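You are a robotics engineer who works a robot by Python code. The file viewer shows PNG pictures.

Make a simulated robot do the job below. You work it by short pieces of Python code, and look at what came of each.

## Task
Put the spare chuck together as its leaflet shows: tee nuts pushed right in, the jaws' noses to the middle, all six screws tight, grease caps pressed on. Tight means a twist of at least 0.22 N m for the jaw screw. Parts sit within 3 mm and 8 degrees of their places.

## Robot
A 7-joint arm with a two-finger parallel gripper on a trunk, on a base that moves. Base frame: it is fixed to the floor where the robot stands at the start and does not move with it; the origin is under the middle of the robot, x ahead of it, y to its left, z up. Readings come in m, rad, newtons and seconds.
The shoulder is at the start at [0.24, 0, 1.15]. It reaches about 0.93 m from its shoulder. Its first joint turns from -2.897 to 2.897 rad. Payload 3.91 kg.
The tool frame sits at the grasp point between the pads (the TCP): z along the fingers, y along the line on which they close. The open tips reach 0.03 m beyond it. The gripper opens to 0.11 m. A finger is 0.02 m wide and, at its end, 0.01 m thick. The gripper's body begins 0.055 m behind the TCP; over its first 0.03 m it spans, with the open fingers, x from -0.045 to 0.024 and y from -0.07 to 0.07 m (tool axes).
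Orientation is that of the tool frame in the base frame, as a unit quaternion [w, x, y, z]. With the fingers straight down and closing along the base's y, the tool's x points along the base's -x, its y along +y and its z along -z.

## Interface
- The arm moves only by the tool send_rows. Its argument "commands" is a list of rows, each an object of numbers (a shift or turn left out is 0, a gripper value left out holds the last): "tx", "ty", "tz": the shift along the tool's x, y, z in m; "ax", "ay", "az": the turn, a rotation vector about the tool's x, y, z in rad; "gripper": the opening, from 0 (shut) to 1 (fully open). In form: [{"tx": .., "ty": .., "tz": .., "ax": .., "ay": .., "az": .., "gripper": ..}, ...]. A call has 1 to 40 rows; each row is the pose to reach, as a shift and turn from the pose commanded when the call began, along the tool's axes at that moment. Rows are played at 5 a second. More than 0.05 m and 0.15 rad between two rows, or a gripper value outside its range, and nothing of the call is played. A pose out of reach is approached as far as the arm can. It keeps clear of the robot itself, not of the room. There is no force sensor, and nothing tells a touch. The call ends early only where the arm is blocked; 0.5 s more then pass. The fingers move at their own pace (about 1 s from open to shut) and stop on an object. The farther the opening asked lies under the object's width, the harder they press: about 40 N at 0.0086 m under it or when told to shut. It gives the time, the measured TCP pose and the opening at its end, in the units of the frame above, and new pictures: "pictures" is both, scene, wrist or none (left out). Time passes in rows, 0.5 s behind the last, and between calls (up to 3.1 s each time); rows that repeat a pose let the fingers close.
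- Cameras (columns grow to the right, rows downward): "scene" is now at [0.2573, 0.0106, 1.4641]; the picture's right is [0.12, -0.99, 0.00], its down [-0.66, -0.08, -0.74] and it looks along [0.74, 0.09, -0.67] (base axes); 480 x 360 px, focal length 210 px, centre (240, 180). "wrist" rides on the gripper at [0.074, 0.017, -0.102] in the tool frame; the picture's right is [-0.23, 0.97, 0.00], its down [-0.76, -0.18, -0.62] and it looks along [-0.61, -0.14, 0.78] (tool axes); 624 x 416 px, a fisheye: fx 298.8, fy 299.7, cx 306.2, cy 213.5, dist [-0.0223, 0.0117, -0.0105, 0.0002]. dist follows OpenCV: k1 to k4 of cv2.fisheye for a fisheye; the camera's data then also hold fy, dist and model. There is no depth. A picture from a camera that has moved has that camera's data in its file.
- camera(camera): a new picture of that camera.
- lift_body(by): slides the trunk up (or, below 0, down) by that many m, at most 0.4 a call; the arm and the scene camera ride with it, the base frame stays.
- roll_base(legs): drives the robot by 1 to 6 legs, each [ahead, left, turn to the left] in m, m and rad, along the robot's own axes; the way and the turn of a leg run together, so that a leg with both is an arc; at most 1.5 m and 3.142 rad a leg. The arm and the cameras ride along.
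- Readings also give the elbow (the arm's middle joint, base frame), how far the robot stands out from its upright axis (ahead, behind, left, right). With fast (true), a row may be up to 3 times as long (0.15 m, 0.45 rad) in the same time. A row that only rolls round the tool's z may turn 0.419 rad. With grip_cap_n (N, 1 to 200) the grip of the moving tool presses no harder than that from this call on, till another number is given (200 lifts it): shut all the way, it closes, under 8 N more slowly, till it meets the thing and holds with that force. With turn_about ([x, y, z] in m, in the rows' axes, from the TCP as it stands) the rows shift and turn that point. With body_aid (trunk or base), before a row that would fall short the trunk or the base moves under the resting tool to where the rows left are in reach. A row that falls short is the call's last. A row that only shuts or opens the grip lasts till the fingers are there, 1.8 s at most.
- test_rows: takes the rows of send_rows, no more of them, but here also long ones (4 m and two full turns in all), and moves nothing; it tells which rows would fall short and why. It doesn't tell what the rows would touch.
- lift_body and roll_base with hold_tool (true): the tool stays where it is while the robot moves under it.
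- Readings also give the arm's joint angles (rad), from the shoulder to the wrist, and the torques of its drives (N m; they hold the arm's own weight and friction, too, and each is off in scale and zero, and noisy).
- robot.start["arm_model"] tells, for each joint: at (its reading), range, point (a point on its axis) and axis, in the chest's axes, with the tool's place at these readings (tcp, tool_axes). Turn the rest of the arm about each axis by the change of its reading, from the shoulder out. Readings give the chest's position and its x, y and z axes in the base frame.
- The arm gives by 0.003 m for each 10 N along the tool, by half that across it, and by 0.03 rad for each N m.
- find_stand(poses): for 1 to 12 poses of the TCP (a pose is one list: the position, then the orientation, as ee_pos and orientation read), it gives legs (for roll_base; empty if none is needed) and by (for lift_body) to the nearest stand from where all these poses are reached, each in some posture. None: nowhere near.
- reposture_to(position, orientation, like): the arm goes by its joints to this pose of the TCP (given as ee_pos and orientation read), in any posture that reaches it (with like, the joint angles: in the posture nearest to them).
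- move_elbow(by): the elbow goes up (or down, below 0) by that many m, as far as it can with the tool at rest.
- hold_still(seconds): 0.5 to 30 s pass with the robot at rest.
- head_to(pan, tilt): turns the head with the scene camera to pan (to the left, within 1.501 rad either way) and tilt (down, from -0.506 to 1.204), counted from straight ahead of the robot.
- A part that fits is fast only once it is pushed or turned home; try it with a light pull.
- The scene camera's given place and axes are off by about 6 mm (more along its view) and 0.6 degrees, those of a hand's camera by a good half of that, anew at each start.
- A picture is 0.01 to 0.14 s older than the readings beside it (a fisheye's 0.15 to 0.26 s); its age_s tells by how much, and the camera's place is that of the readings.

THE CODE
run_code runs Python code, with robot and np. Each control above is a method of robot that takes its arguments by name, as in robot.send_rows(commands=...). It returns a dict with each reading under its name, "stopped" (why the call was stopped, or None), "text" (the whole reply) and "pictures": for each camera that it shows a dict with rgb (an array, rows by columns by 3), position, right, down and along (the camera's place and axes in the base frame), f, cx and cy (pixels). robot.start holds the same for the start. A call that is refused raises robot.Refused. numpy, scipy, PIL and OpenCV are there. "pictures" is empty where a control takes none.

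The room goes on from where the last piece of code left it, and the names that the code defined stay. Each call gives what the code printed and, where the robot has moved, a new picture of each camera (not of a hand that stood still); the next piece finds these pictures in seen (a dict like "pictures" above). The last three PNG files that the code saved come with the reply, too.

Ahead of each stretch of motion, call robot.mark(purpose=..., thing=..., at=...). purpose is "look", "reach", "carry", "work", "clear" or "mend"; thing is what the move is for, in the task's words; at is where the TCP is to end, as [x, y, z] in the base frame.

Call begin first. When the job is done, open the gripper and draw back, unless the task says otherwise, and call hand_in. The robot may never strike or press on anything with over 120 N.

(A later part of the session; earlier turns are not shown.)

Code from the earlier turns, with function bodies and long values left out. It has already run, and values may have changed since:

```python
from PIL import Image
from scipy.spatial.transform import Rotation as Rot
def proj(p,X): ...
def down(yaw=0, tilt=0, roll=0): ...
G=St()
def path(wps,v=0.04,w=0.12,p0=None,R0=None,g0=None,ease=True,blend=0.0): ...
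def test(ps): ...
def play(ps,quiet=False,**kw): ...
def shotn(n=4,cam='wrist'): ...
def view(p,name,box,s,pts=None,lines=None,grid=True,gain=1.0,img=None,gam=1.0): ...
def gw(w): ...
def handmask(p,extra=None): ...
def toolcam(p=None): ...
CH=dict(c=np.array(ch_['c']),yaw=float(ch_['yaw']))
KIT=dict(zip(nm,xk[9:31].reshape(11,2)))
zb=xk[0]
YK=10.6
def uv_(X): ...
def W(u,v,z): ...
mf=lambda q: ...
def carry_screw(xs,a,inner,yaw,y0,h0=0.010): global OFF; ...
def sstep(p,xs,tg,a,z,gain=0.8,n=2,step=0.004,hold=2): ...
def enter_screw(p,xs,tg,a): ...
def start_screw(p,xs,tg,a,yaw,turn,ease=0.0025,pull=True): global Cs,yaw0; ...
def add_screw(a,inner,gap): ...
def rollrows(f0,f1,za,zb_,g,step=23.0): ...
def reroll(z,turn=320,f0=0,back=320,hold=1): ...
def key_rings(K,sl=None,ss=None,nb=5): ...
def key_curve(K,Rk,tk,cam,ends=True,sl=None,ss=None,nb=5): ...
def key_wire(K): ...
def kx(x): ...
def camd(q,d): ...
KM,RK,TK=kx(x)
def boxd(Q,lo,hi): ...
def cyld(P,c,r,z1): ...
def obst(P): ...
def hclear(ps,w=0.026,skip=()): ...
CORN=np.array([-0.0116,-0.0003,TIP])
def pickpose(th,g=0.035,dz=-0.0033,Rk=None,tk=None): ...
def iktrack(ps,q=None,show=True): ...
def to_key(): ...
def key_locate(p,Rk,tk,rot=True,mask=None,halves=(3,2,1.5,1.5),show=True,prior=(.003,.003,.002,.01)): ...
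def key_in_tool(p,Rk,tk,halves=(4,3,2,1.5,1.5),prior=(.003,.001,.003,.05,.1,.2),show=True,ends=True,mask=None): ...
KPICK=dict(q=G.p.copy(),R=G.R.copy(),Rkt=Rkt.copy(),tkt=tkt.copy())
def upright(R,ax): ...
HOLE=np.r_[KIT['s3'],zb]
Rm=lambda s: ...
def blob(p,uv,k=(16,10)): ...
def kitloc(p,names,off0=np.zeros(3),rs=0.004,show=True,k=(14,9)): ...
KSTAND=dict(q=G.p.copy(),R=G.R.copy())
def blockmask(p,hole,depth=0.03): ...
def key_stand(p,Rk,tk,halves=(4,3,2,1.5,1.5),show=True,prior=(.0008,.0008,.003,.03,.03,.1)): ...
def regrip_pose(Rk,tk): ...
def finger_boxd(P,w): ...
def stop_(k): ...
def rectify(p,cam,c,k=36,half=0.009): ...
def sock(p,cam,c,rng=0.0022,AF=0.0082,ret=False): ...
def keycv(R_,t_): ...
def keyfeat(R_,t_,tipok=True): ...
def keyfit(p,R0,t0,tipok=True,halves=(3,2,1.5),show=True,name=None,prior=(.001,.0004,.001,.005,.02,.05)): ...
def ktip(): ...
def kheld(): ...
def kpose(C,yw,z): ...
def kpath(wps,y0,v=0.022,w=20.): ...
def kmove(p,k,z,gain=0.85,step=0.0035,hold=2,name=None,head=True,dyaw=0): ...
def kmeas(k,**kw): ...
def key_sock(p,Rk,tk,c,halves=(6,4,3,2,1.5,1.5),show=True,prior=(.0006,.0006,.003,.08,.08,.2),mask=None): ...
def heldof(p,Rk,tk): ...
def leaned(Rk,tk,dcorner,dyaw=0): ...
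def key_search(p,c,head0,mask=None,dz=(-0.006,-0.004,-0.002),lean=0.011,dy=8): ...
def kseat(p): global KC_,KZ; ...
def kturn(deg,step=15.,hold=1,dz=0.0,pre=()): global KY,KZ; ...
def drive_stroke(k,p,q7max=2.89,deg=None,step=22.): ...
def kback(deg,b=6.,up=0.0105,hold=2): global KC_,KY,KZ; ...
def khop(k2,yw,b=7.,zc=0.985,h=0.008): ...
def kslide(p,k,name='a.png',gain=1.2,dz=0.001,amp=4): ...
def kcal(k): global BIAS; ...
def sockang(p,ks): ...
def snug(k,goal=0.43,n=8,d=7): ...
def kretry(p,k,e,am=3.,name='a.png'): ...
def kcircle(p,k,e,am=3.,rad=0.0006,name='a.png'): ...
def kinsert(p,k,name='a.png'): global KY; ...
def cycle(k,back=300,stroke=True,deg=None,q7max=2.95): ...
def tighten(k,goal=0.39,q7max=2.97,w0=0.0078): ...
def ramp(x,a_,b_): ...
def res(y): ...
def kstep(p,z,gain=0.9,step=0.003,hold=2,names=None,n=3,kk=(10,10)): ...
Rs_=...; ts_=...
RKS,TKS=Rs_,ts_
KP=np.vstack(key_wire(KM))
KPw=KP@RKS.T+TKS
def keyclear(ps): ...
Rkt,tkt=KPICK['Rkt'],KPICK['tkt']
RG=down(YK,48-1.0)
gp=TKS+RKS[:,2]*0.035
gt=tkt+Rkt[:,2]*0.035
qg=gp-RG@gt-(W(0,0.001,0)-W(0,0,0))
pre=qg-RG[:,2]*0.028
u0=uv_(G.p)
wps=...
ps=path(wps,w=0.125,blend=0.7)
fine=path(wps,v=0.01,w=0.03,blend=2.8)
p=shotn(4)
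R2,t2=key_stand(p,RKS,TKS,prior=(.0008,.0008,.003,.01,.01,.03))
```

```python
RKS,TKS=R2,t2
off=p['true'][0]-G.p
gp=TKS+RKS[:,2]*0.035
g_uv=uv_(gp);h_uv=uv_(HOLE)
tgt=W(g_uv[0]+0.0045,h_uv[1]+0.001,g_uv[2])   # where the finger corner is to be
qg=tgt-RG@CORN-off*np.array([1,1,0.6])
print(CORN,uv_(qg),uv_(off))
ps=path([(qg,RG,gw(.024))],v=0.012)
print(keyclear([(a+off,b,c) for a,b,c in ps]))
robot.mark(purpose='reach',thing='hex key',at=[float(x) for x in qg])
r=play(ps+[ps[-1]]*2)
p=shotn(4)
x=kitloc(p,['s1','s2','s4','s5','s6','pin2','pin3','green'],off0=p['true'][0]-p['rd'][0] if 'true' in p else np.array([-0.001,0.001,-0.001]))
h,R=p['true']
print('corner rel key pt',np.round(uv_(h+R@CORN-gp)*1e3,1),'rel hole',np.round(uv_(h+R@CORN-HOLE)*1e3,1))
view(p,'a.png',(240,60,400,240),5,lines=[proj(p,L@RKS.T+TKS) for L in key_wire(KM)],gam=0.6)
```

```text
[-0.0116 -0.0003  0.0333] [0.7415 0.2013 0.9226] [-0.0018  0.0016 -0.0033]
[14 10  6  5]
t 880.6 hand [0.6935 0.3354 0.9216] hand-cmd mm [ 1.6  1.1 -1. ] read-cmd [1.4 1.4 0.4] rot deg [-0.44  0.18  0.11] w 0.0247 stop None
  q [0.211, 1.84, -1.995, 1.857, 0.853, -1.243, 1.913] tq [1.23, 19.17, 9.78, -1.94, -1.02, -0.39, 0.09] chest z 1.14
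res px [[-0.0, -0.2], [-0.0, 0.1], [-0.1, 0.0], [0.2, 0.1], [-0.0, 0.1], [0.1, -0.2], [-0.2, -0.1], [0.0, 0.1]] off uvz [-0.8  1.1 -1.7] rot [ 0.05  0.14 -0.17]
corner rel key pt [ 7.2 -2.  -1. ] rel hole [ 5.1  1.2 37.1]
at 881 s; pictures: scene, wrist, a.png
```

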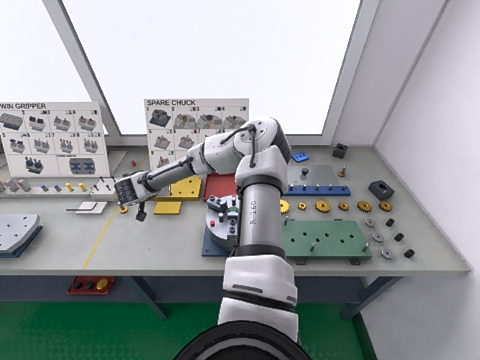

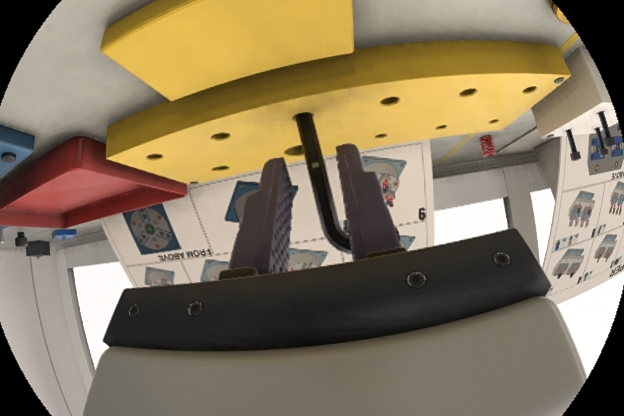

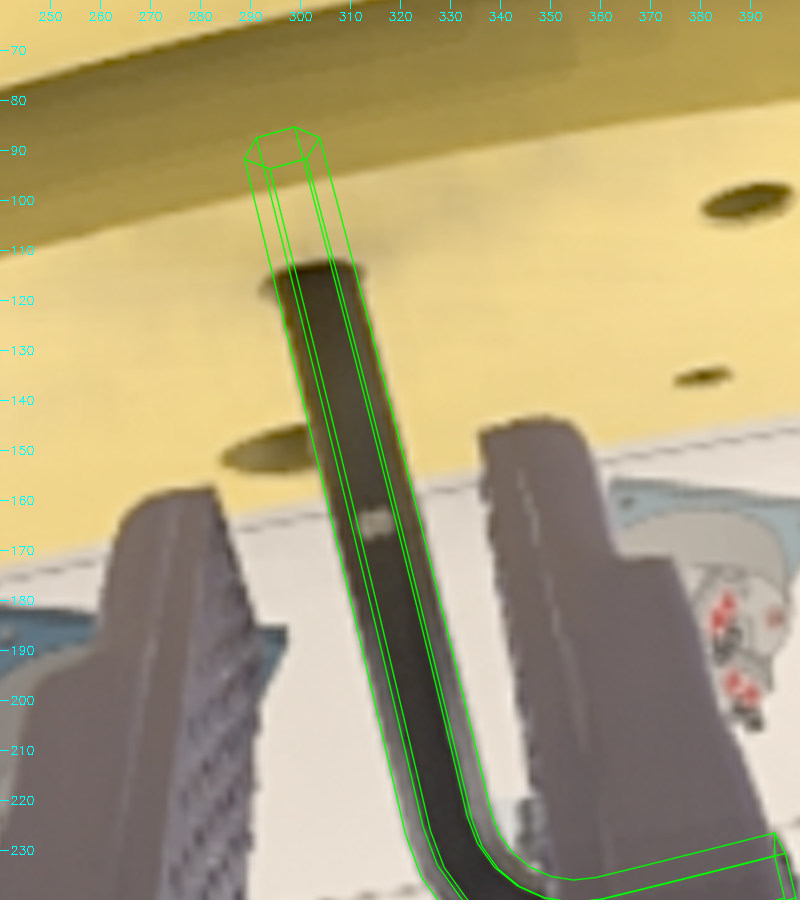

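```python
q2=G.p+(W(-0.003,0,0)-W(0,0,0))
ps=[(G.p+(q2-G.p)*0.6,RG,gw(.018)),(q2,RG,gw(.013)),(q2,RG,gw(.010)),(q2,RG,0.0),(q2,RG,0.0),(q2,RG,0.0),(q2,RG,0.0)]
r=play(ps,grip_cap_n=40)
p=shotn(4)
x=kitloc(p,['s1','s2','s4','s5','s6','pin2','pin3','green'],off0=np.array([-0.001,0.001,-0.0015]))
h,R=p['true']
Rk0=R.T@Rot.from_rotvec(Rot.from_matrix(down(YK+270)@RKS.T).as_rotvec()*0.9).as_matrix()@RKS
tk0=R.T@(W(g_uv[0],h_uv[1]+0.001,g_uv[2])-h)-Rk0[:,2]*0.035
Rkt2,tkt2=key_in_tool(p,Rk0,tk0,ends=False,mask=handmask(p)|blockmask(p,HOLE),prior=(.001,.001,.001,.03,.03,.03))
print(Rkt2,tkt2,Rkt,tkt)
view(p,'a.png',(240,60,400,260),5,lines=[proj(toolcam(),L@Rkt2.T+tkt2) for L in key_wire(KM)],gam=0.6)
```

```text
t 882.4 hand [0.69  0.333 0.922] hand-cmd mm [ 1.1 -0.7 -0.6] read-cmd [ 0.2  0.6 -0.3] rot deg [-0.35  0.17  0.06] w 0.0067 stop None
  q [0.209, 1.843, -2.002, 1.866, 0.852, -1.248, 1.925] tq [-0.2, 19.85, 10.34, -2.2, -1.01, -0.02, 0.08] chest z 1.1423
res px [[0.1, -0.2], [-0.3, 0.1], [0.1, -0.0], [0.2, 0.0], [0.1, 0.1], [-0.2, -0.1], [-0.4, -0.1], [0.3, 0.1]] off uvz [-0.8  2.4 -1.5] rot [-0.05  0.17 -0.08]
key fit n 6 / 52 med 0.2 d mm [-0. -0.  0.] rot [-0.  -0.1 -0. ] tip [30.15 -0.19 68.34]
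[[ 0.0017 -0.6892  0.7246]
 [ 1.      0.0006 -0.0018]
 [ 0.0008  0.7246  0.6892]] [-0.0349 -0.      0.0065] [[-0.0088 -0.6724  0.7401]
 [ 0.9999 -0.0132 -0.0001]
 [ 0.0098  0.74    0.6725]] [-0.0337 -0.0002  0.0068]
at 882 s; pictures: scene, wrist, a.png
```

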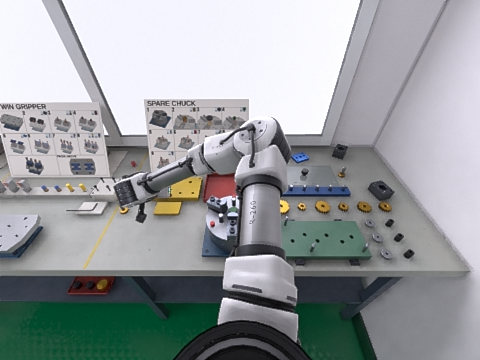

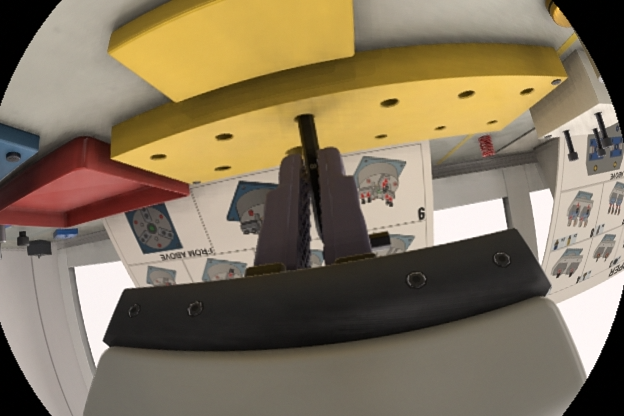

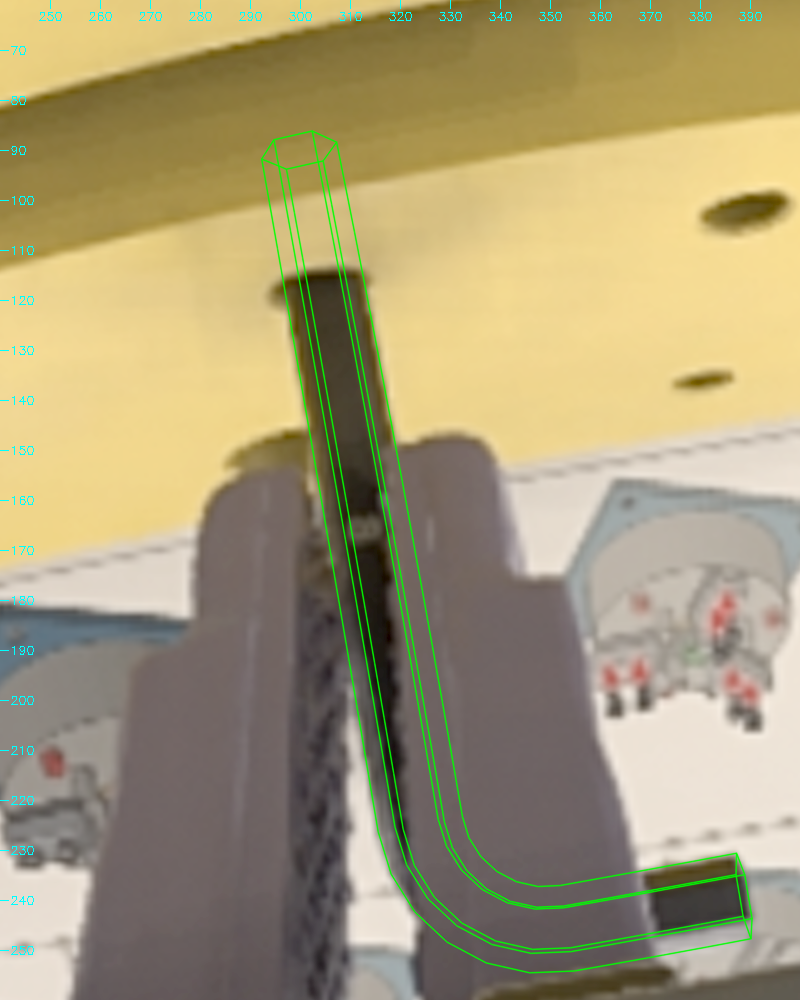

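```python
print(uv_(RK[:,0]),uv_(RK[:,1]),uv_(RK[:,2]))
RKf=np.array([W(1,0,0)-W(0,0,0),[0,0,-1],W(0,1,0)-W(0,0,0)]).T
RL=RKf@Rkt2.T
qL=TK-RL@tkt2
cz=(qL+RL@CORN)[2]-0.860
print('corner above pad mm',cz*1e3,uv_(qL),uv_(KPICK['q']),np.degrees(Rot.from_matrix(RL@G.R.T).magnitude()))
qL[2]+=max(0,-cz)
KT=KP@Rkt2.T+tkt2
def kobs(ps):
    out=[]
    for p_,R,g in ps:
        D=obst(p_+KT@R.T);k=min(D,key=lambda k:D[k].min());out.append((k,int(round(D[k].min()*1e3))))
    return out
up=G.p+[0,0,0.034]
Rm=G.R@Rot.from_rotvec(Rot.from_matrix(G.R.T@RL).as_rotvec()*0.5).as_matrix()
above=qL+[0,0,0.014]
mid=(up+above)/2+[0,0,0.018]
ps1=path([(G.p+[0,0,0.024],G.R,0.0)],v=0.008,ease=False)
ps2=path([(up,G.R,0.0,0.015),(mid,Rm,0.0),(above,RL,0.0)],w=0.125,blend=0.7,p0=ps1[-1][0],ease=True)
ps=ps1+ps2
print(len(ps),kobs(ps));print(hclear(ps,0.008));test(ps)
```

```text
[1.     0.0004 0.    ] [ 0.  0. -1.] [-0.0004  1.      0.    ]
corner above pad mm 0.5203405881994971 [0.6915 0.1986 0.8926] [0.6905 0.1979 0.89  ] 120.40547326281667
23 [('kit', -8), ('kit', -2), ('kit', 4), ('kit', 10), ('kit', 16), ('kit', 17), ('kit', 15), ('kit', 13), ('kit', 11), ('kit', 12), ('kit', 16), ('pad', 19), ('pad', 20), ('pad', 20), ('pad', 20), ('pad', 21), ('pad', 21), ('pad', 22), ('pad', 21), ('pad', 19), ('pad', 18), ('pad', 15), ('pad', 14)]
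[(17, 'fing', 'pad'), (31, 'fing', 'table'), (31, 'fing', 'kit'), (47, 'body', 'kit'), (48, 'wrist', 'jaw60'), (53, 'flange', 'jaw60')]
every row is in reach
at 882 s; pictures: scene, wrist
```

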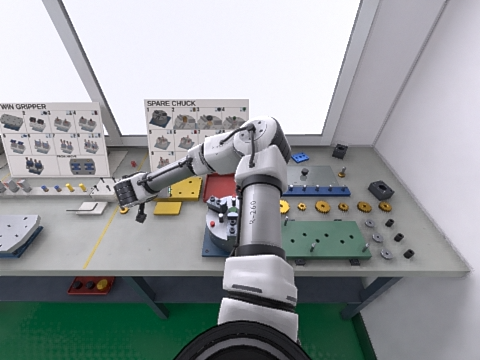

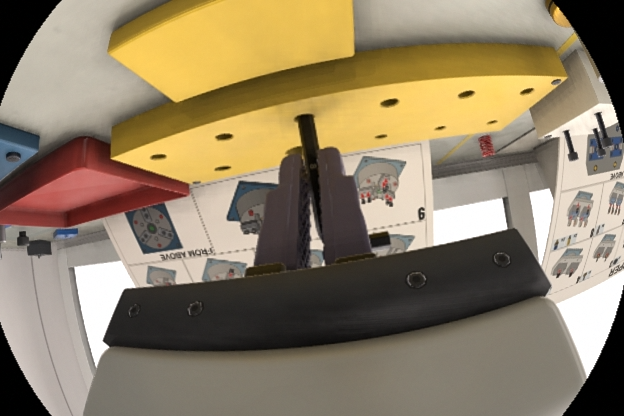

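```python
mid=(up+above)/2+[0,0,0.026]
ps2=path([(up+[0,0,0.002],G.R,0.0,0.015),(mid,Rm,0.0),(above,RL,0.0)],w=0.125,blend=0.7,p0=ps1[-1][0],ease=True)
ps=ps1+ps2
robot.mark(purpose='carry',thing='hex key',at=[float(x) for x in qL])
r=play(ps+[ps[-1]]*2)
p=shotn(4)
Rk3,tk3=key_in_tool(p,Rkt2,tkt2,ends=True,prior=(.001,.001,.001,.05,.05,.05))
view(p,'a.png',(240,60,400,260),5,lines=[proj(toolcam(),L@Rk3.T+tk3) for L in key_wire(KM)],gam=0.6)
```

```text
t 887.6 hand [0.643  0.323  0.9064] hand-cmd mm [-0.2  0.6 -0.2] read-cmd [ 0.1 -1.3  1. ] rot deg [ 0.29 -0.15 -0.07] w 0.0071 stop None
  q [0.63, 1.333, -1.567, 1.765, 1.703, -0.935, 2.597] tq [0.78, 17.51, 11.21, 1.25, 0.21, 0.75, 0.01] chest z 1.13
key fit n 20 / 64 med 0.13 d mm [ 2.5 -0.2  0.1] rot [-0.2  0.8 -9.4] tip [32.56  0.31 68.52]
at 888 s; pictures: scene, wrist, a.png
```

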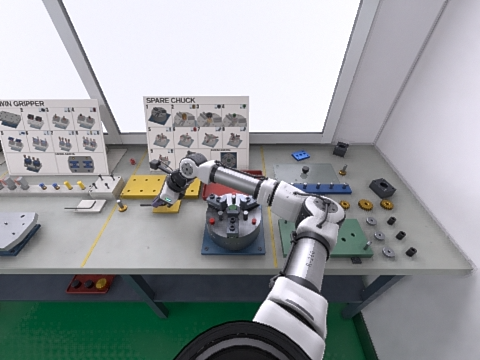

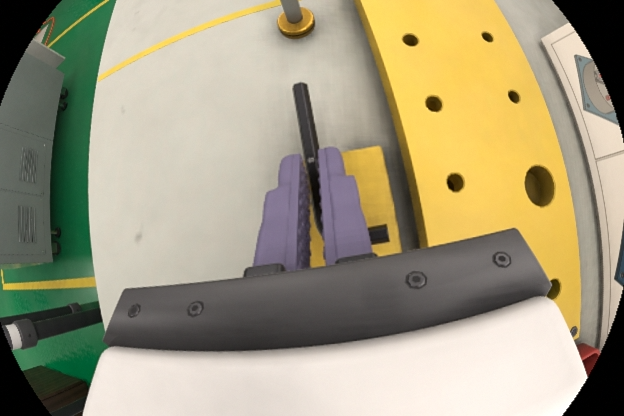

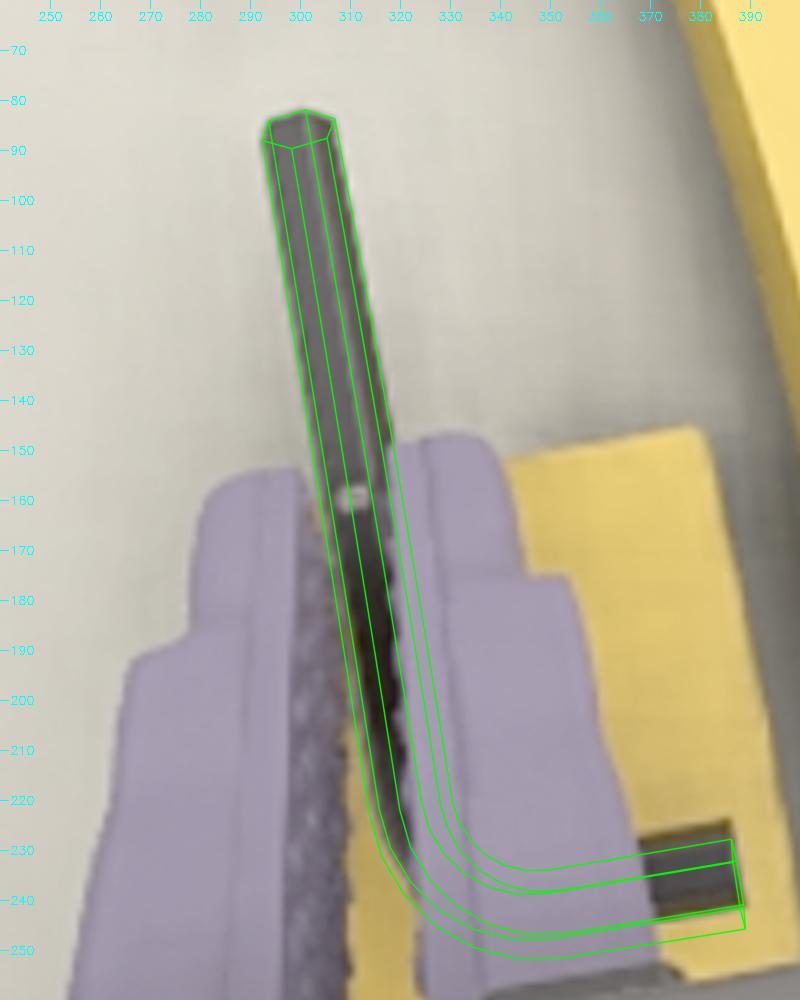

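```python
print(list(KIT.keys()))
x=kitloc(p,['s3','s4','s5','s6','pin2','pin3','green'] if False else [n for n in KIT if (lambda uv:(380<uv[0]<560 and 20<uv[1]<215))(proj(p,np.r_[KIT[n],zb]))],off0=np.array([-0.001,0.001,-0.001]),k=(14,14))
h,R=p['true']
print('corner over pad',((h+R@CORN)[2]-0.86)*1e3)
Kw=h+(KP@Rk3.T+tk3)@R.T
print('key low',(Kw[:,2].min()-0.86)*1e3,uv_(h+R@tk3),uv_(R@Rk3[:,0]),uv_(R@Rk3[:,2]))
```

```text
['s1', 's2', 's3', 's4', 's5', 's6', 'pin1', 'pin2', 'pin3', 'green', 'disc']
res px [[0.0, -0.2], [0.1, -0.2], [0.1, -0.2], [-0.6, 0.2], [-0.4, 0.1], [0.4, 0.5]] off uvz [ 1.7 -0.2  1.4] rot [-0.24  0.32 -0.12]
corner over pad 15.682883777079383
key low 16.526403148892864 [0.6922 0.1801 0.8808] [ 0.9868 -0.0161  0.1611] [ 0.0165  0.9999 -0.0016]
at 888 s; pictures: none, as the robot has not moved
```

```python
z0=G.p.copy()
ps=[(z0-[0,0,d],RL,0.0) for d in (0.005,0.009,0.012,0.0135,0.014,0.014,0.014)]
r=play(ps)
p=shotn(4)
x=kitloc(p,[n for n in KIT if (lambda uv:(380<uv[0]<560 and 20<uv[1]<215))(proj(p,np.r_[KIT[n],zb]))],off0=np.array([0.001,0.0,0.001]),k=(14,14))
h,R=p['true']
print('corner over pad',((h+R@CORN)[2]-0.86)*1e3)
view(p,'a.png',(240,60,420,260),5,gam=0.7)
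```

```text
t 889.1 hand [0.6429 0.3234 0.8934] hand-cmd mm [-0.2  1.   0.8] read-cmd [-0.2 -1.3  1.1] rot deg [ 0.34 -0.12 -0.12] w 0.0071 stop None
  q [0.63, 1.312, -1.583, 1.758, 1.688, -0.927, 2.585] tq [0.61, 17.89, 10.82, 1.41, 0.07, 0.74, 0.05] chest z 1.1301
res px [[-0.1, -0.3], [0.2, -0.1], [0.1, -0.1], [-0.7, 0.2], [-0.5, 0.0], [1.9, 1.1]] off uvz [ 1.1 -1.   1.5] rot [-0.26  0.2  -0.15]
corner over pad 2.8177131460456195
at 889 s; pictures: scene, wrist, a.png
```

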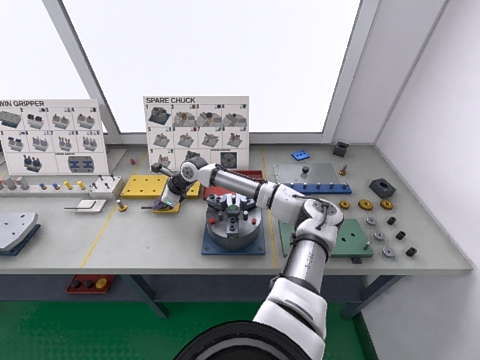

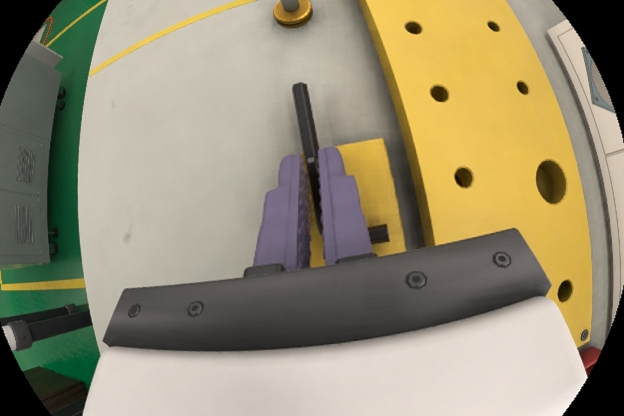

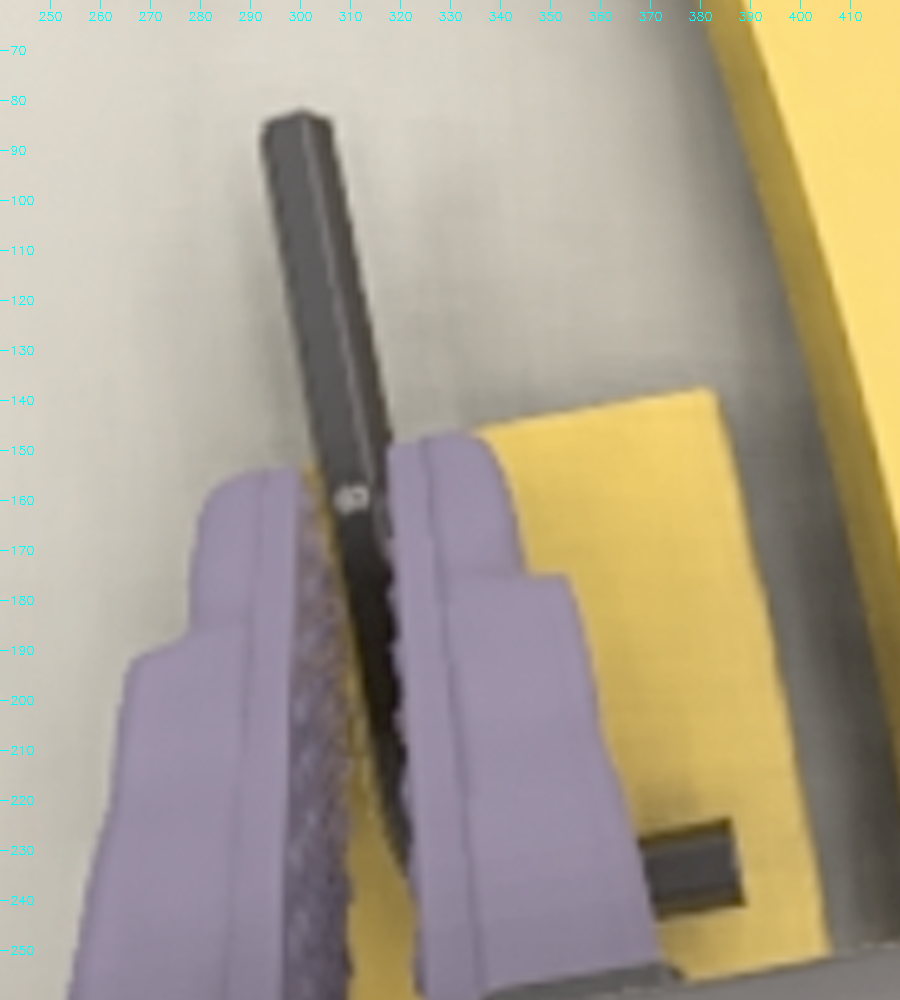

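```python
z1=G.p-[0,0,0.0023]
r=play([(z1+[0,0,0.0008],RL,0.0),(z1,RL,0.0),(z1,RL,0.0)])
robot.mark(purpose='clear',thing='hex key',at=[float(x) for x in z1+[0,0,0.1]])
r=play([(z1,RL,gw(.011)),(z1,RL,gw(.016)),(z1,RL,gw(.021)),(z1+[0,0,0.002],RL,gw(.022)),(z1+[0,0,0.008],RL,gw(.022)),(z1+[0,0,0.018],RL,gw(.024)),(z1+[0,0,0.022],RL,gw(.026)),(z1+[0,0,0.022],RL,gw(.026))])
p=shotn(4)
view(p,'a.png',(220,40,440,280),4,gam=0.7,lines=[proj(p,L@RK.T+TK) for L in key_wire(KM)])
```

```text
t 889.8 hand [0.642  0.3236 0.8923] hand-cmd mm [-1.2  1.2  2. ] read-cmd [-0.3  0.4  2.5] rot deg [ 0.39 -0.23 -0.16] w 0.0071 stop None
  q [0.63, 1.309, -1.583, 1.756, 1.686, -0.925, 2.583] tq [0.86, 15.9, 8.41, 0.81, -0.26, 0.02, 0.04] chest z 1.1302
t 892.0 hand [0.643  0.3247 0.9132] hand-cmd mm [-0.2  2.3  0.9] read-cmd [-0.1  1.2  1.9] rot deg [ 0.02 -0.29 -0.08] w 0.0261 stop None
  q [0.623, 1.337, -1.55, 1.766, 1.698, -0.955, 2.611] tq [0.17, 18.19, 11.11, 1.19, 0.19, 0.71, 0.03] chest z 1.13
at 892 s; pictures: scene, wrist, a.png
```

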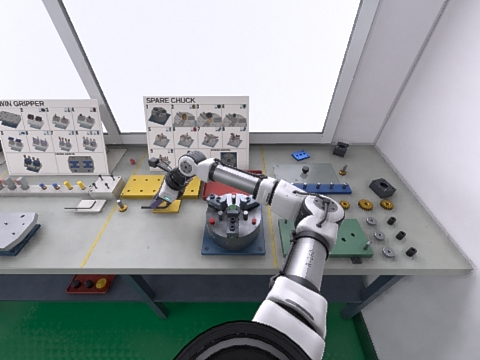

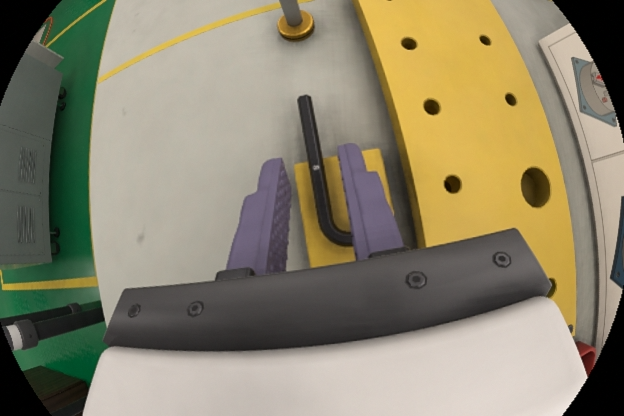

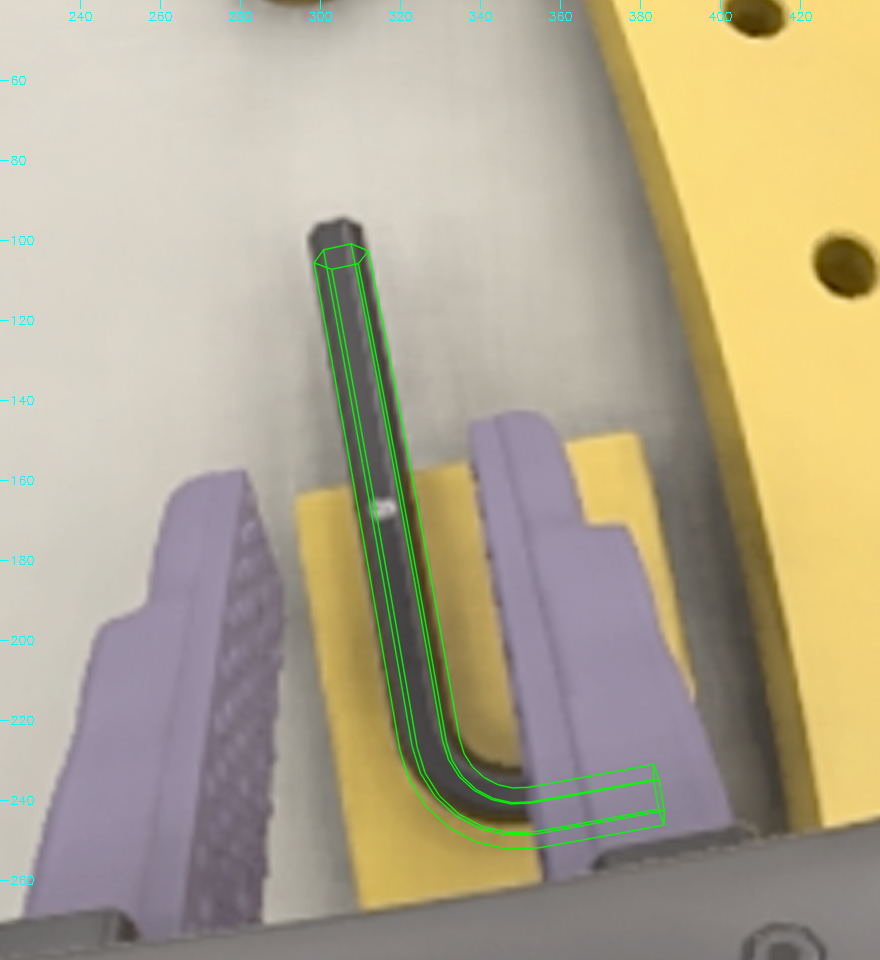

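```python
uc=uv_(CH['c']);print(uc)
end=W(uc[0]+0.0,uc[1]+0.085,1.085);Re=down(YK-90,6)
u0=uv_(G.p)
wps=[(W(u0[0]-0.005,u0[1]-0.005,0.985),down(YK-90,-32),0.5),(end,Re,1.0)]
ps=path(wps,v=0.035,w=0.11,blend=0.8)
print(len(ps),hclear(ps[:3],0.05),hclear(ps[3:],0.11));t=test(ps)
if 'every row' in t['text']:
    robot.mark(purpose='clear',thing='hex key',at=[float(x) for x in end])
    r=play(ps+[ps[-1]]*2)
    p=shotn(4)
    c=proj(p,CH['c']+[0,0,0.02])
    view(p,'a.png',(c[0]-150,max(0,c[1]-140),c[0]+150,c[1]+140),3.4,gam=0.75,grid=False)
```

```text
[ 0.6184 -0.0562  0.9227]
10 [(33, 'fing', 'kit'), (37, 'fing', 'pad'), (51, 'fing', 'table'), (68, 'body', 'jaw60'), (71, 'flange', 'jaw60'), (72, 'body', 'kit')] [(74, 'fing', 'jaw60'), (99, 'fing', 'jaw180'), (101, 'fing', 'kit'), (102, 'fing', 'chuck'), (104, 'body', 'jaw60'), (110, 'fing', 'pad')]
every row is in reach
t 894.5 hand [0.6026 0.1417 1.0836] hand-cmd mm [ 0.  -0.3 -1.4] read-cmd [-1.  -0.5  0.7] rot deg [-0.1  -0.13 -0.15] w 0.11 stop None
  q [0.754, 1.96, -1.4, 1.95, 1.957, -1.677, 2.808] tq [0.19, 15.87, 9.51, -3.6, -0.2, -0.2, 0.06] chest z 1.1304
at 895 s; pictures: scene, wrist, a.png
```

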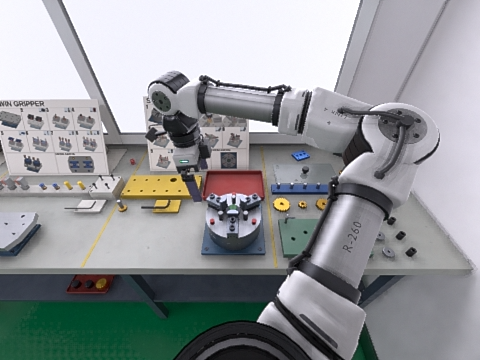

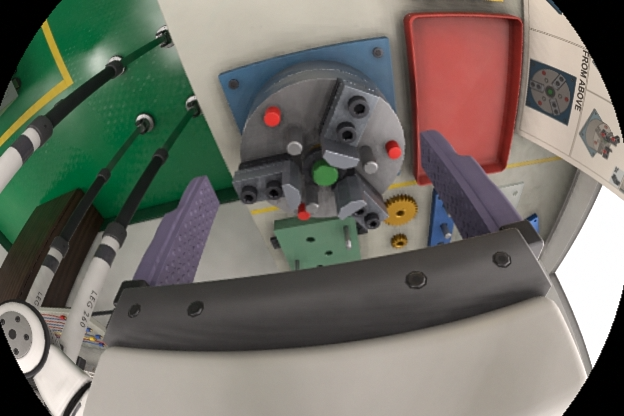

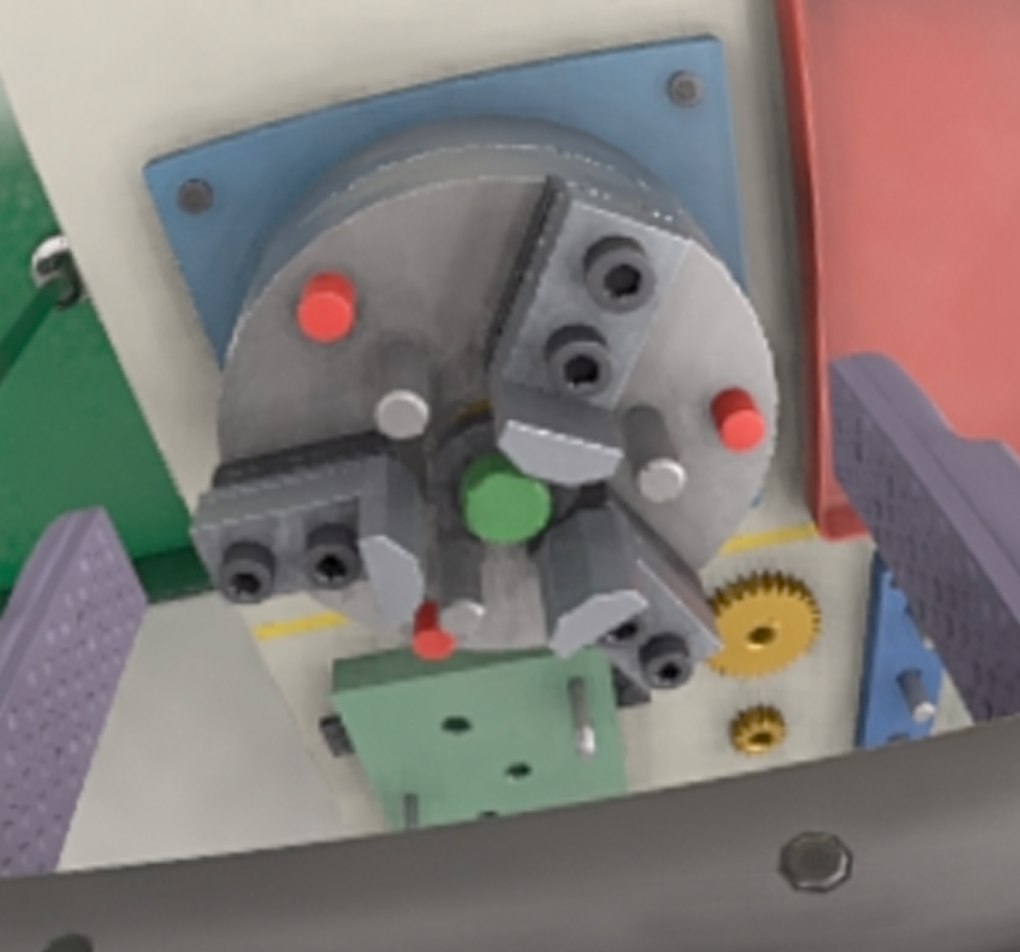

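```python
s=shotn(4,'scene') if True else None
s0=robot.start['pictures']['scene']
a=view(s,None,(0,130,480,310),3,grid=False);b=view(s0,None,(0,130,480,310),3,grid=False)
Image.fromarray(np.vstack([b,a])).save('a.png')
print(s0['position'],s['position'],s0['along'],s['along'])
```

```text
[0.2561 0.0063 1.4599] [ 0.2298 -0.0376  1.4426] [ 0.7409  0.0948 -0.6649] [ 0.713   0.1376 -0.6875]
at 895 s; pictures: a.png
```

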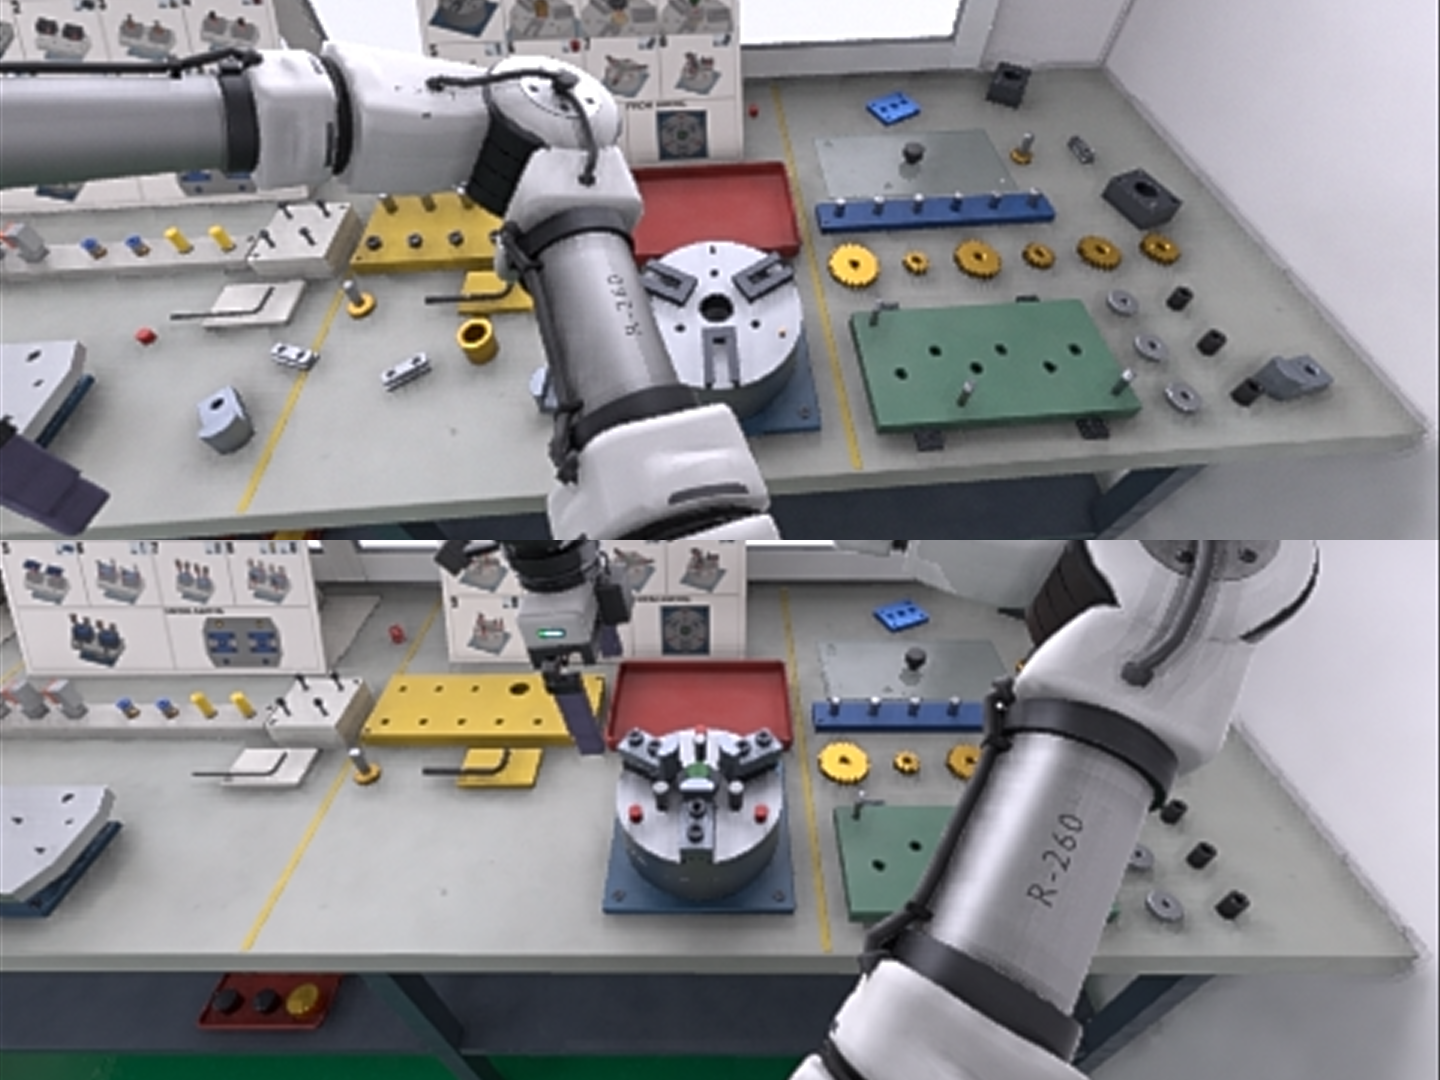

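Request:
hand_in()

```text
Handed in.
```

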